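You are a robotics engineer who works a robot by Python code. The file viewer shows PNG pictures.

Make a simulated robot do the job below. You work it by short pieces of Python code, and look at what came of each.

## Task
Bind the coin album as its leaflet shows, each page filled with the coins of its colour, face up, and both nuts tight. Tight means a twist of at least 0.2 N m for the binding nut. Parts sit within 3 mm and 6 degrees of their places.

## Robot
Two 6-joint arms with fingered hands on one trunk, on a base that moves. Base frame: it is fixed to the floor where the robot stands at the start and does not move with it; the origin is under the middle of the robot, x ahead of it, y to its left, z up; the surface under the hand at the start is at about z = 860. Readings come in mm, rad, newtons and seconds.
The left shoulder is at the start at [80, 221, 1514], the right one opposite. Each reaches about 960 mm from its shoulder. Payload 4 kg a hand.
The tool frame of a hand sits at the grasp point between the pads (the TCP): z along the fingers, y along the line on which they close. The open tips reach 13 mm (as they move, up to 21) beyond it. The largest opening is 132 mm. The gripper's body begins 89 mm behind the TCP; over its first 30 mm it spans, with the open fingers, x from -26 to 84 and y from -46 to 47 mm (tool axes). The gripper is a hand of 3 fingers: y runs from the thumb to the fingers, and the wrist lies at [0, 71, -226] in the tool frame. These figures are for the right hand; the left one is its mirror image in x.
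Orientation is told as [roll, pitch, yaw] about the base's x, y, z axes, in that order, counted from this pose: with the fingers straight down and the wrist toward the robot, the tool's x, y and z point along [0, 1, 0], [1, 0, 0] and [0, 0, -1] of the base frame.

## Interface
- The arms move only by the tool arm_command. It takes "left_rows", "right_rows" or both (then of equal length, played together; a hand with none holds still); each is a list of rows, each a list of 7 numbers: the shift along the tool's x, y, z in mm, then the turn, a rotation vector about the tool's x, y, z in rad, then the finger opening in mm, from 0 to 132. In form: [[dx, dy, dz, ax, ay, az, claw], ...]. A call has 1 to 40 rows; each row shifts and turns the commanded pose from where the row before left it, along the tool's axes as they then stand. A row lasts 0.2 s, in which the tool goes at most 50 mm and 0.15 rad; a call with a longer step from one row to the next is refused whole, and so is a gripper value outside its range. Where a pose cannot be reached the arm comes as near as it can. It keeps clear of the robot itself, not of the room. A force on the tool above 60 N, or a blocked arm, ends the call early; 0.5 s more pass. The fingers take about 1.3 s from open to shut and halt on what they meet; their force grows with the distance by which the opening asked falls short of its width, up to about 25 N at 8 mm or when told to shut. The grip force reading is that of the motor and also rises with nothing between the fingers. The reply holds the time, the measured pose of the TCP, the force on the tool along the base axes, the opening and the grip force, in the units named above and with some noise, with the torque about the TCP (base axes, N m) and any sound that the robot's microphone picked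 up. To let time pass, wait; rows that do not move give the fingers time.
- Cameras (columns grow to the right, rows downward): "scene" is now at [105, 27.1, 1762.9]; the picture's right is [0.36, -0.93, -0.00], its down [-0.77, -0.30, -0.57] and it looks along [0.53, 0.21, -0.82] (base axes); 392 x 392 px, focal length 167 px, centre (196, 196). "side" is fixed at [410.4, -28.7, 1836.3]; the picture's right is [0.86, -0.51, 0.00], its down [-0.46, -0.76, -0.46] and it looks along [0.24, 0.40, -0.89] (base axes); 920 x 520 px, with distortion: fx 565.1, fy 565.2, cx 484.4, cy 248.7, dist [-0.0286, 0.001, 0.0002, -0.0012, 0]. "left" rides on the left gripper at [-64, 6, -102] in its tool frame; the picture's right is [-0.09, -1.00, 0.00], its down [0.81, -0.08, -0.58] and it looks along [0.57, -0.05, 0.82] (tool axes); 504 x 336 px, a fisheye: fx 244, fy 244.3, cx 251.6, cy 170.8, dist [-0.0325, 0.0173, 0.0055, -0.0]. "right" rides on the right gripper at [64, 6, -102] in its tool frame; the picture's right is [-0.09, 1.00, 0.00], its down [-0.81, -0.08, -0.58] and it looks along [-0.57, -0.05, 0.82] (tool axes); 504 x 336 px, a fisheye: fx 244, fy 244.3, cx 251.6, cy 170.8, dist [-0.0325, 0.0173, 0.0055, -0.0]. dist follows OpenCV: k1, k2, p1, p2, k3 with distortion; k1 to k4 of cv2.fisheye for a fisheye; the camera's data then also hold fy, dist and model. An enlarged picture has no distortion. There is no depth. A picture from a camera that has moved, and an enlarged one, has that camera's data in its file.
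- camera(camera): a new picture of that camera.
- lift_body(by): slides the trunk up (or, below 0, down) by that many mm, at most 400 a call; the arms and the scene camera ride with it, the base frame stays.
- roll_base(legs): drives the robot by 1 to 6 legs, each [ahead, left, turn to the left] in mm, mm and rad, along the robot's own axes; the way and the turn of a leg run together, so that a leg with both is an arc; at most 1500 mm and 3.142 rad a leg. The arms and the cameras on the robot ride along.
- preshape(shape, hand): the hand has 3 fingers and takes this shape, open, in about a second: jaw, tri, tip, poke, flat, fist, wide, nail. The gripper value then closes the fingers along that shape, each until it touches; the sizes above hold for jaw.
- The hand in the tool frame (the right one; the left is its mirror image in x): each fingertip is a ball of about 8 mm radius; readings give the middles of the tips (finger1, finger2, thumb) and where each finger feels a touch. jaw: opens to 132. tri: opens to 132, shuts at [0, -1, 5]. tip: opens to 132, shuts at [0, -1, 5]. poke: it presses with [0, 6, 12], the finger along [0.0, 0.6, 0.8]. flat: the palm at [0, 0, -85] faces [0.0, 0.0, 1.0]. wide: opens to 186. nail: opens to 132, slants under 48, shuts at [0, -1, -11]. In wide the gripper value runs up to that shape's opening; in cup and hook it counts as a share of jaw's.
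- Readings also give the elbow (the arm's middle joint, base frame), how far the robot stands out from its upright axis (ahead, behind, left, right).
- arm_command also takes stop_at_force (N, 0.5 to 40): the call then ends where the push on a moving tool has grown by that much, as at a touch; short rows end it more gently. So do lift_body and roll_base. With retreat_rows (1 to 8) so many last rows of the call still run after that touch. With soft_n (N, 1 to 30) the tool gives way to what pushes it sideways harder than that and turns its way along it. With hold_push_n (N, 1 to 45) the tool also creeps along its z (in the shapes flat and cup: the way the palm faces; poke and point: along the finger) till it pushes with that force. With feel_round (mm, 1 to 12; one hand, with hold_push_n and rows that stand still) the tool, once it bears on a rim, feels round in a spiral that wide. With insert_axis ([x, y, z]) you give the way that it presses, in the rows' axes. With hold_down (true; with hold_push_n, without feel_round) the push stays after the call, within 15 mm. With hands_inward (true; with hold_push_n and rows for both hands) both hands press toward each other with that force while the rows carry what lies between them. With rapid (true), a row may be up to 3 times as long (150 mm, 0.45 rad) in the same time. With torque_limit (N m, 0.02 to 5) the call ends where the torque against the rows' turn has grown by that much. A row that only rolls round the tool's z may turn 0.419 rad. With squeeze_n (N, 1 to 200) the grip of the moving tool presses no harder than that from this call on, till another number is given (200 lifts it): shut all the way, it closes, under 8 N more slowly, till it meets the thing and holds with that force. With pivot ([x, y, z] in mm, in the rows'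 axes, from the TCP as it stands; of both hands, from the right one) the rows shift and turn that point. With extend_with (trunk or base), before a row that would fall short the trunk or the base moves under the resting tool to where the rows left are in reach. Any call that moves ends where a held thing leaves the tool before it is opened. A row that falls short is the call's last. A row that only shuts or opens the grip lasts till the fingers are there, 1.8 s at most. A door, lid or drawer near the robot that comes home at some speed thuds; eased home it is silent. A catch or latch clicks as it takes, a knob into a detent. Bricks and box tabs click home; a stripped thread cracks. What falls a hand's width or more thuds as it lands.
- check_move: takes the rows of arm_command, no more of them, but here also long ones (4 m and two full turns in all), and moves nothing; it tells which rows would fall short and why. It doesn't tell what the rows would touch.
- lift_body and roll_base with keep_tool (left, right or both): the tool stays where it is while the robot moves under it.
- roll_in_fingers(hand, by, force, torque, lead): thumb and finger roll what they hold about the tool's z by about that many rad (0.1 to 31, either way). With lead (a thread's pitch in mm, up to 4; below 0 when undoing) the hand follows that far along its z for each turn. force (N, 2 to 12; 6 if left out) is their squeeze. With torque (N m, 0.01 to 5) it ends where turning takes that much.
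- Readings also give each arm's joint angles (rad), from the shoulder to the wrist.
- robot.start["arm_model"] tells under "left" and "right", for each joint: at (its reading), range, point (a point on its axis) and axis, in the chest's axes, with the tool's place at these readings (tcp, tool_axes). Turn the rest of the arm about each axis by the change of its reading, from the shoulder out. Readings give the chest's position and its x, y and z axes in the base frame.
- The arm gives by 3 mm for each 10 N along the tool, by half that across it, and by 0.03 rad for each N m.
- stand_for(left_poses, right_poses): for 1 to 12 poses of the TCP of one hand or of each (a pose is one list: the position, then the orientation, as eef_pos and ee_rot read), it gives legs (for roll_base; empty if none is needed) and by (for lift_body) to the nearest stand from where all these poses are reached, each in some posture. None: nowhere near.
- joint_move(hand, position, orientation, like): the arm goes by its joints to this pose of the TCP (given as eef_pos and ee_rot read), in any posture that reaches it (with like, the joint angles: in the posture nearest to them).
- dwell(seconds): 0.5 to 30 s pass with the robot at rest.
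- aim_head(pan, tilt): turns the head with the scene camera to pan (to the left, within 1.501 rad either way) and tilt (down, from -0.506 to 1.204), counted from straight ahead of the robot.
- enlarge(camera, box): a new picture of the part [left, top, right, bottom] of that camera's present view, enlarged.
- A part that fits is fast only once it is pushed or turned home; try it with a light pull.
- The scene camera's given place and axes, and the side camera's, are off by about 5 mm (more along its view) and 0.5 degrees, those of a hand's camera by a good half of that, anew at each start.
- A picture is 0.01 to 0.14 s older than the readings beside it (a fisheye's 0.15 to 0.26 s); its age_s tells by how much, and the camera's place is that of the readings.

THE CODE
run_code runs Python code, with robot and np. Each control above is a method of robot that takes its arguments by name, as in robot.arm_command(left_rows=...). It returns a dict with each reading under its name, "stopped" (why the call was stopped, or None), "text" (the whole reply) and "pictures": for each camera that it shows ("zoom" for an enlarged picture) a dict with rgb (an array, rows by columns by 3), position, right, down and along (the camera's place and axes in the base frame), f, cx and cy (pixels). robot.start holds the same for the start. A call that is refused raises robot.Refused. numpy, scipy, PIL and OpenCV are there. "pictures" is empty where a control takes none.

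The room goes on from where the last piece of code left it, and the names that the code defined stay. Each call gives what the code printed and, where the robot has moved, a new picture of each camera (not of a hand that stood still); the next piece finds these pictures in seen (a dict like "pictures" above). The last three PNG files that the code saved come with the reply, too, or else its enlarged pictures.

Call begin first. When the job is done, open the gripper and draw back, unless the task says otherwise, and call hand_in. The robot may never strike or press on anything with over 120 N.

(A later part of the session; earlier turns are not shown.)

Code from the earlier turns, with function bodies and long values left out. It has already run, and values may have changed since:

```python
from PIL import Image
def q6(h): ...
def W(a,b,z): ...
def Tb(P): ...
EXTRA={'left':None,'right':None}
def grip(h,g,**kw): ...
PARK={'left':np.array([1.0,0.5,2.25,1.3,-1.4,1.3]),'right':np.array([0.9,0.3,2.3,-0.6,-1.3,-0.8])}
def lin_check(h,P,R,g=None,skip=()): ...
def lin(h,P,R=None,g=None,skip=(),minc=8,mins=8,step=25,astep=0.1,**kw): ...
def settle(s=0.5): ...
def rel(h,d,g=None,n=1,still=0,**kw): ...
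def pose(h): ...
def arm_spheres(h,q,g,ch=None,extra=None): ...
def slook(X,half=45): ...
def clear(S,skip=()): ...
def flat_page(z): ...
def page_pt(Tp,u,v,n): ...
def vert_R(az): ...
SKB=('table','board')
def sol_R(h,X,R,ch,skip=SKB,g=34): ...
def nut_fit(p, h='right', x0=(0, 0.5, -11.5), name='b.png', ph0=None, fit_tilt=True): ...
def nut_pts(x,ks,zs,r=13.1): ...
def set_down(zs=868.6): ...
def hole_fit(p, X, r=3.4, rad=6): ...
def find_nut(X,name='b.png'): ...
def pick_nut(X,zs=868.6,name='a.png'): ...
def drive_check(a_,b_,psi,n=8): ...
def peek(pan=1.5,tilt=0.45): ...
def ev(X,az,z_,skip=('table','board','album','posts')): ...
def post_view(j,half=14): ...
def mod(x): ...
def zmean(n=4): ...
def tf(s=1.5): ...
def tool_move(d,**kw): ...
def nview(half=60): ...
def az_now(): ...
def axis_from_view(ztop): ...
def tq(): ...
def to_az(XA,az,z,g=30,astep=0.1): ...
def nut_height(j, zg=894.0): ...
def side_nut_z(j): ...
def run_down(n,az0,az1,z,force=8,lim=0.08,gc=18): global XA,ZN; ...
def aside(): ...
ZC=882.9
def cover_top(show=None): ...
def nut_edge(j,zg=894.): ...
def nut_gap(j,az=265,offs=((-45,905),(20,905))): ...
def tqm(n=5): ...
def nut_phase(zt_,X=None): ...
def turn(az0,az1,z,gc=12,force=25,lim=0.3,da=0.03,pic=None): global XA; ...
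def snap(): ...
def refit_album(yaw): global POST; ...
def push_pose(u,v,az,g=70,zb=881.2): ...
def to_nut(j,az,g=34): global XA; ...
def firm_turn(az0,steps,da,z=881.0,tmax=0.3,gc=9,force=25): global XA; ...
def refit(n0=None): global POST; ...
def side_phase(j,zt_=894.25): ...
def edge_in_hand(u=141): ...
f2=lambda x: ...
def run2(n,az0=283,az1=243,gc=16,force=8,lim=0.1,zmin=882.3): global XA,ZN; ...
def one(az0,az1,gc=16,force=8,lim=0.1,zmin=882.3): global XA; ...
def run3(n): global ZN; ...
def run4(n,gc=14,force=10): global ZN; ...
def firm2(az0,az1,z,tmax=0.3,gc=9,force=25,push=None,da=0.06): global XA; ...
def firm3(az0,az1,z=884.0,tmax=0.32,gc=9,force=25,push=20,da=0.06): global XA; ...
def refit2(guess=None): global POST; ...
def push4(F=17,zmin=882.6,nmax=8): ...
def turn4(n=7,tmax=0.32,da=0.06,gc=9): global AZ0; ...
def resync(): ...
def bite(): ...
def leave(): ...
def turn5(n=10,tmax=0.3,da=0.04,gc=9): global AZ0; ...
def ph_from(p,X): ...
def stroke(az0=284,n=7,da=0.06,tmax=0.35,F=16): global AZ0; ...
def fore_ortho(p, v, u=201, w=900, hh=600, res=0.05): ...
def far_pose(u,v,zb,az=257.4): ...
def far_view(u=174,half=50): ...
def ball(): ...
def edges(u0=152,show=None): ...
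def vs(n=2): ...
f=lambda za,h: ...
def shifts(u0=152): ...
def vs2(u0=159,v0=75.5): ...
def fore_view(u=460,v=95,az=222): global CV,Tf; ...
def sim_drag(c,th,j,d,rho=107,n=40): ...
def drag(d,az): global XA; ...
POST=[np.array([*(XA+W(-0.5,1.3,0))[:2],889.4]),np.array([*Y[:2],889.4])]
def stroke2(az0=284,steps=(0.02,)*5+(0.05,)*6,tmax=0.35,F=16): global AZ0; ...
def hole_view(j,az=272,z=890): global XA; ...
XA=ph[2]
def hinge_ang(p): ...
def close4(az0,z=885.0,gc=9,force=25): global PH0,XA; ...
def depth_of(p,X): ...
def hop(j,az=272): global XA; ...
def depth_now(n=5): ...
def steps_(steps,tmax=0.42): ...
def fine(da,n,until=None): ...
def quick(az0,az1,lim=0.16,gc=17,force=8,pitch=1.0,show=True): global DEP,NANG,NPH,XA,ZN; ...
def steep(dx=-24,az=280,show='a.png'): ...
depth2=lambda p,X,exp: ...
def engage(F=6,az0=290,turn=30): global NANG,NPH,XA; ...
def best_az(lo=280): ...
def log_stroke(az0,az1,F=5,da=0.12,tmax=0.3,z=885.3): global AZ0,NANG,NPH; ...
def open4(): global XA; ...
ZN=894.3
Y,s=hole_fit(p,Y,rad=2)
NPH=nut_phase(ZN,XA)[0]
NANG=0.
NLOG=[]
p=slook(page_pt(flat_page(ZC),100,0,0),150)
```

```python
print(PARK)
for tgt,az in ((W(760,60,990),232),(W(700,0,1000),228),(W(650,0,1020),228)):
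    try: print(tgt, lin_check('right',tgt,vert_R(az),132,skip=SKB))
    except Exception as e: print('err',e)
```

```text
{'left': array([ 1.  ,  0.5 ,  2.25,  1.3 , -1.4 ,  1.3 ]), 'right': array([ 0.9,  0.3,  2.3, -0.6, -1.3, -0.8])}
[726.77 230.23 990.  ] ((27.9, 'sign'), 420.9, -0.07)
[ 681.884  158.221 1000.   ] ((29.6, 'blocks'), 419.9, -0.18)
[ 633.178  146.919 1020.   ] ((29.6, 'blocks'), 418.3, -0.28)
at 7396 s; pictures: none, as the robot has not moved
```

```python
res=[]
for x in (660,700,740,780):
  for y in (130,60,0):
    for z in (960,990):
      for az in (215,228,240,255):
        c=lin_check('right',W(x,y,z),vert_R(az),35,skip=SKB)
        if c[0][0]>15 and c[2]>0.03: res.append((x,y,z,az,c))
for r in res: print(r)
print(q6('right'), SKB)
```

```text
(700, 130, 960, 215, ((24.0, 'blocks'), 406.7, 0.05))
(740, 130, 960, 215, ((25.4, 'blocks'), 412.8, 0.1))
(740, 130, 960, 228, ((26.5, 'blocks'), 414.8, 0.05))
(740, 60, 960, 215, ((24.0, 'blocks'), 415.5, 0.06))
(780, 130, 960, 215, ((25.4, 'blocks'), 418.7, 0.15))
(780, 130, 960, 228, ((30.9, 'blocks'), 420.4, 0.09))
(780, 130, 990, 215, ((30.4, 'blocks'), 420.7, 0.07))
(780, 60, 960, 215, ((25.4, 'blocks'), 420.4, 0.11))
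(780, 60, 960, 228, ((25.4, 'blocks'), 420.8, 0.05))
(780, 60, 990, 215, ((27.7, 'blocks'), 420.9, 0.04))
(780, 0, 960, 215, ((22.9, 'blocks'), 420.6, 0.08))
[ 1.246  0.412  1.951  0.595 -1.864  2.492] ('table', 'board')
at 7396 s; pictures: none, as the robot has not moved
```

```python
print(lin('right',W(760,60,975),vert_R(212),35,skip=SKB,step=15)); settle(); resync()
print(clear(arm_spheres('right',q6('right'),110,None,EXTRA['right']),()))
grip('right',100); settle()
r=robot.dwell(seconds=30); print(r['text'])
refit2([W(769,501,894),W(859,505,894)]); cover_top(); side_phase(0); side_phase(1)
p=slook(page_pt(flat_page(ZC-8),100,0,0),60); Image.fromarray(p['rgb']).save('a.png')
p=slook(W(620,520,1020),120); Image.fromarray(p['rgb']).save('b.png')
```

```text
((26.7, 'blocks'), 419.9, 0.06)
(18.8, 'table')
t: 7432.7
left_eef_pos: [-461.1, 651.7, 1260.1]
left_ee_rot: [-1.54, 0.116, -2.797]
left_contact_force: [-0.3, 0.3, -0.6]
left_mean force: [0.03, 0.0, -0.01]
left_wrist_torque: [0.04, -0.02, -0.02]
left_width: 30.3
left_gripper_force: 0.0
left_shape: jaw
left_fingertips: [[-12.6, 23.0, 5.0], [11.9, 22.8, 5.3], [0.4, -24.7, 3.7]]
left_joint angles: [1.0, 0.506, 0.0, 2.25, 1.295, -1.405, 1.309]
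left_elbow: [-325.9, 313.1, 956.4]
right_eef_pos: [727.9, 230.6, 977.4]
right_ee_rot: [-0.001, 0.005, -2.352]
right_contact_force: [-0.1, -0.7, 0.1]
right_mean force: [-0.01, -0.04, -0.02]
right_wrist_torque: [0.02, 0.02, 0.0]
right_width: 98.2
right_gripper_force: 0.0
right_shape: nail
right_fingertips: [[12.5, 58.3, 5.6], [-12.3, 56.7, 4.9], [0.7, -58.7, 3.3]]
right_joint angles: [1.367, 0.396, 0.0, 2.18, 0.457, -1.958, 2.77]
right_elbow: [462.1, 151.4, 933.1]
trunk travel left (down, up): [-518.0, 322.0]
robot x, y, heading: [53.1, 77.2, 1.477]
stands out: [547.0, 290.0, 614.0, 724.0]
chest position: [56.6, 80.3, 1266.0]
chest axes: [[0.0981, 0.9952, -0.0014], [-0.9952, 0.0981, 0.0002], [0.0003, 0.0013, 1.0]]
head pan, tilt: [-0.75, 0.852]
stops so far: 1
[[768.9, 501.7, 889.4], [859.1, 505.0, 889.4]] spacing 90.26 yaw 2.10 centre [817.2 415.4 860. ]
far edge offset: at holes -0.30, middle 0.33, fore 1.08; turn 0.41 deg (rms 0.07) | hinge offset -0.19 turn 0.10
phase 2.2 on album 0.1
phase 28.1 on album 26.0
at 7433 s; pictures: scene, right, side, a.png, b.png
```

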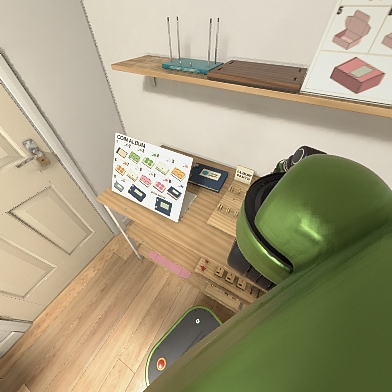

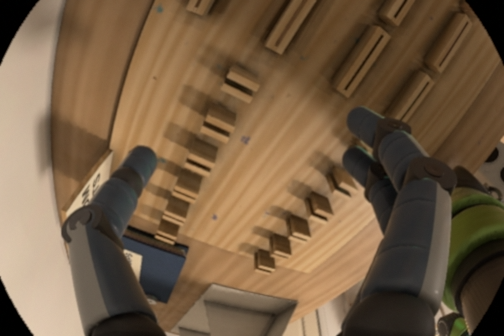

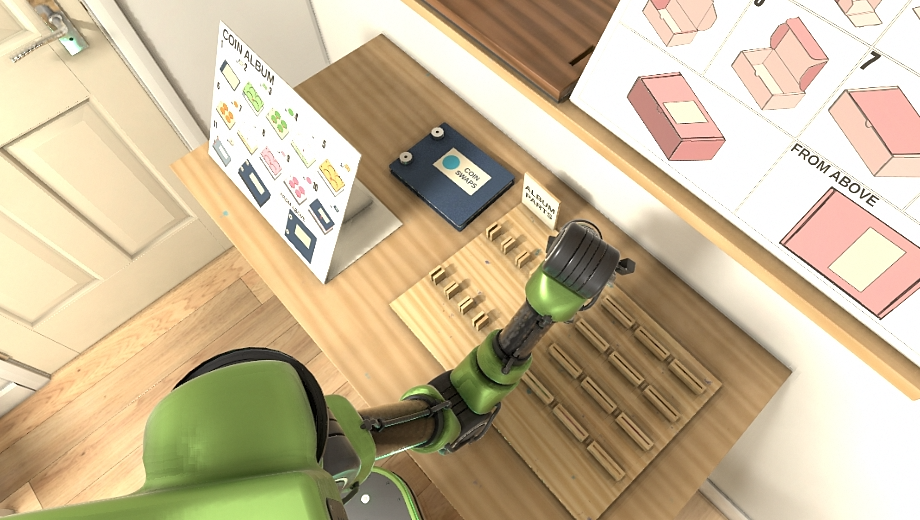

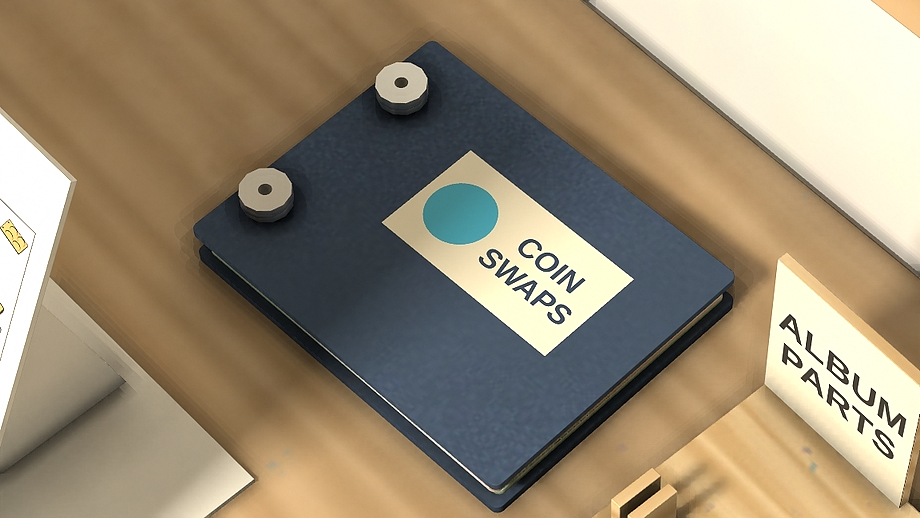

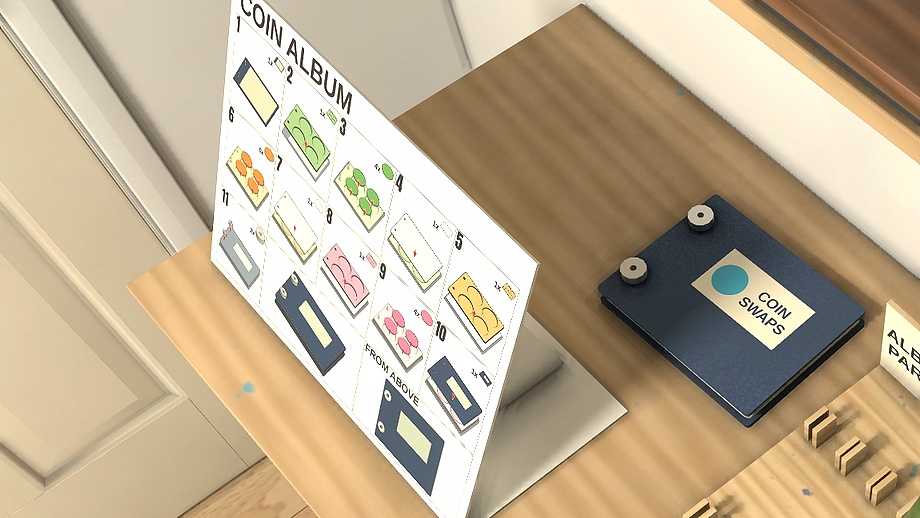

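Request:
hand_in()

```text
Handed in.
```

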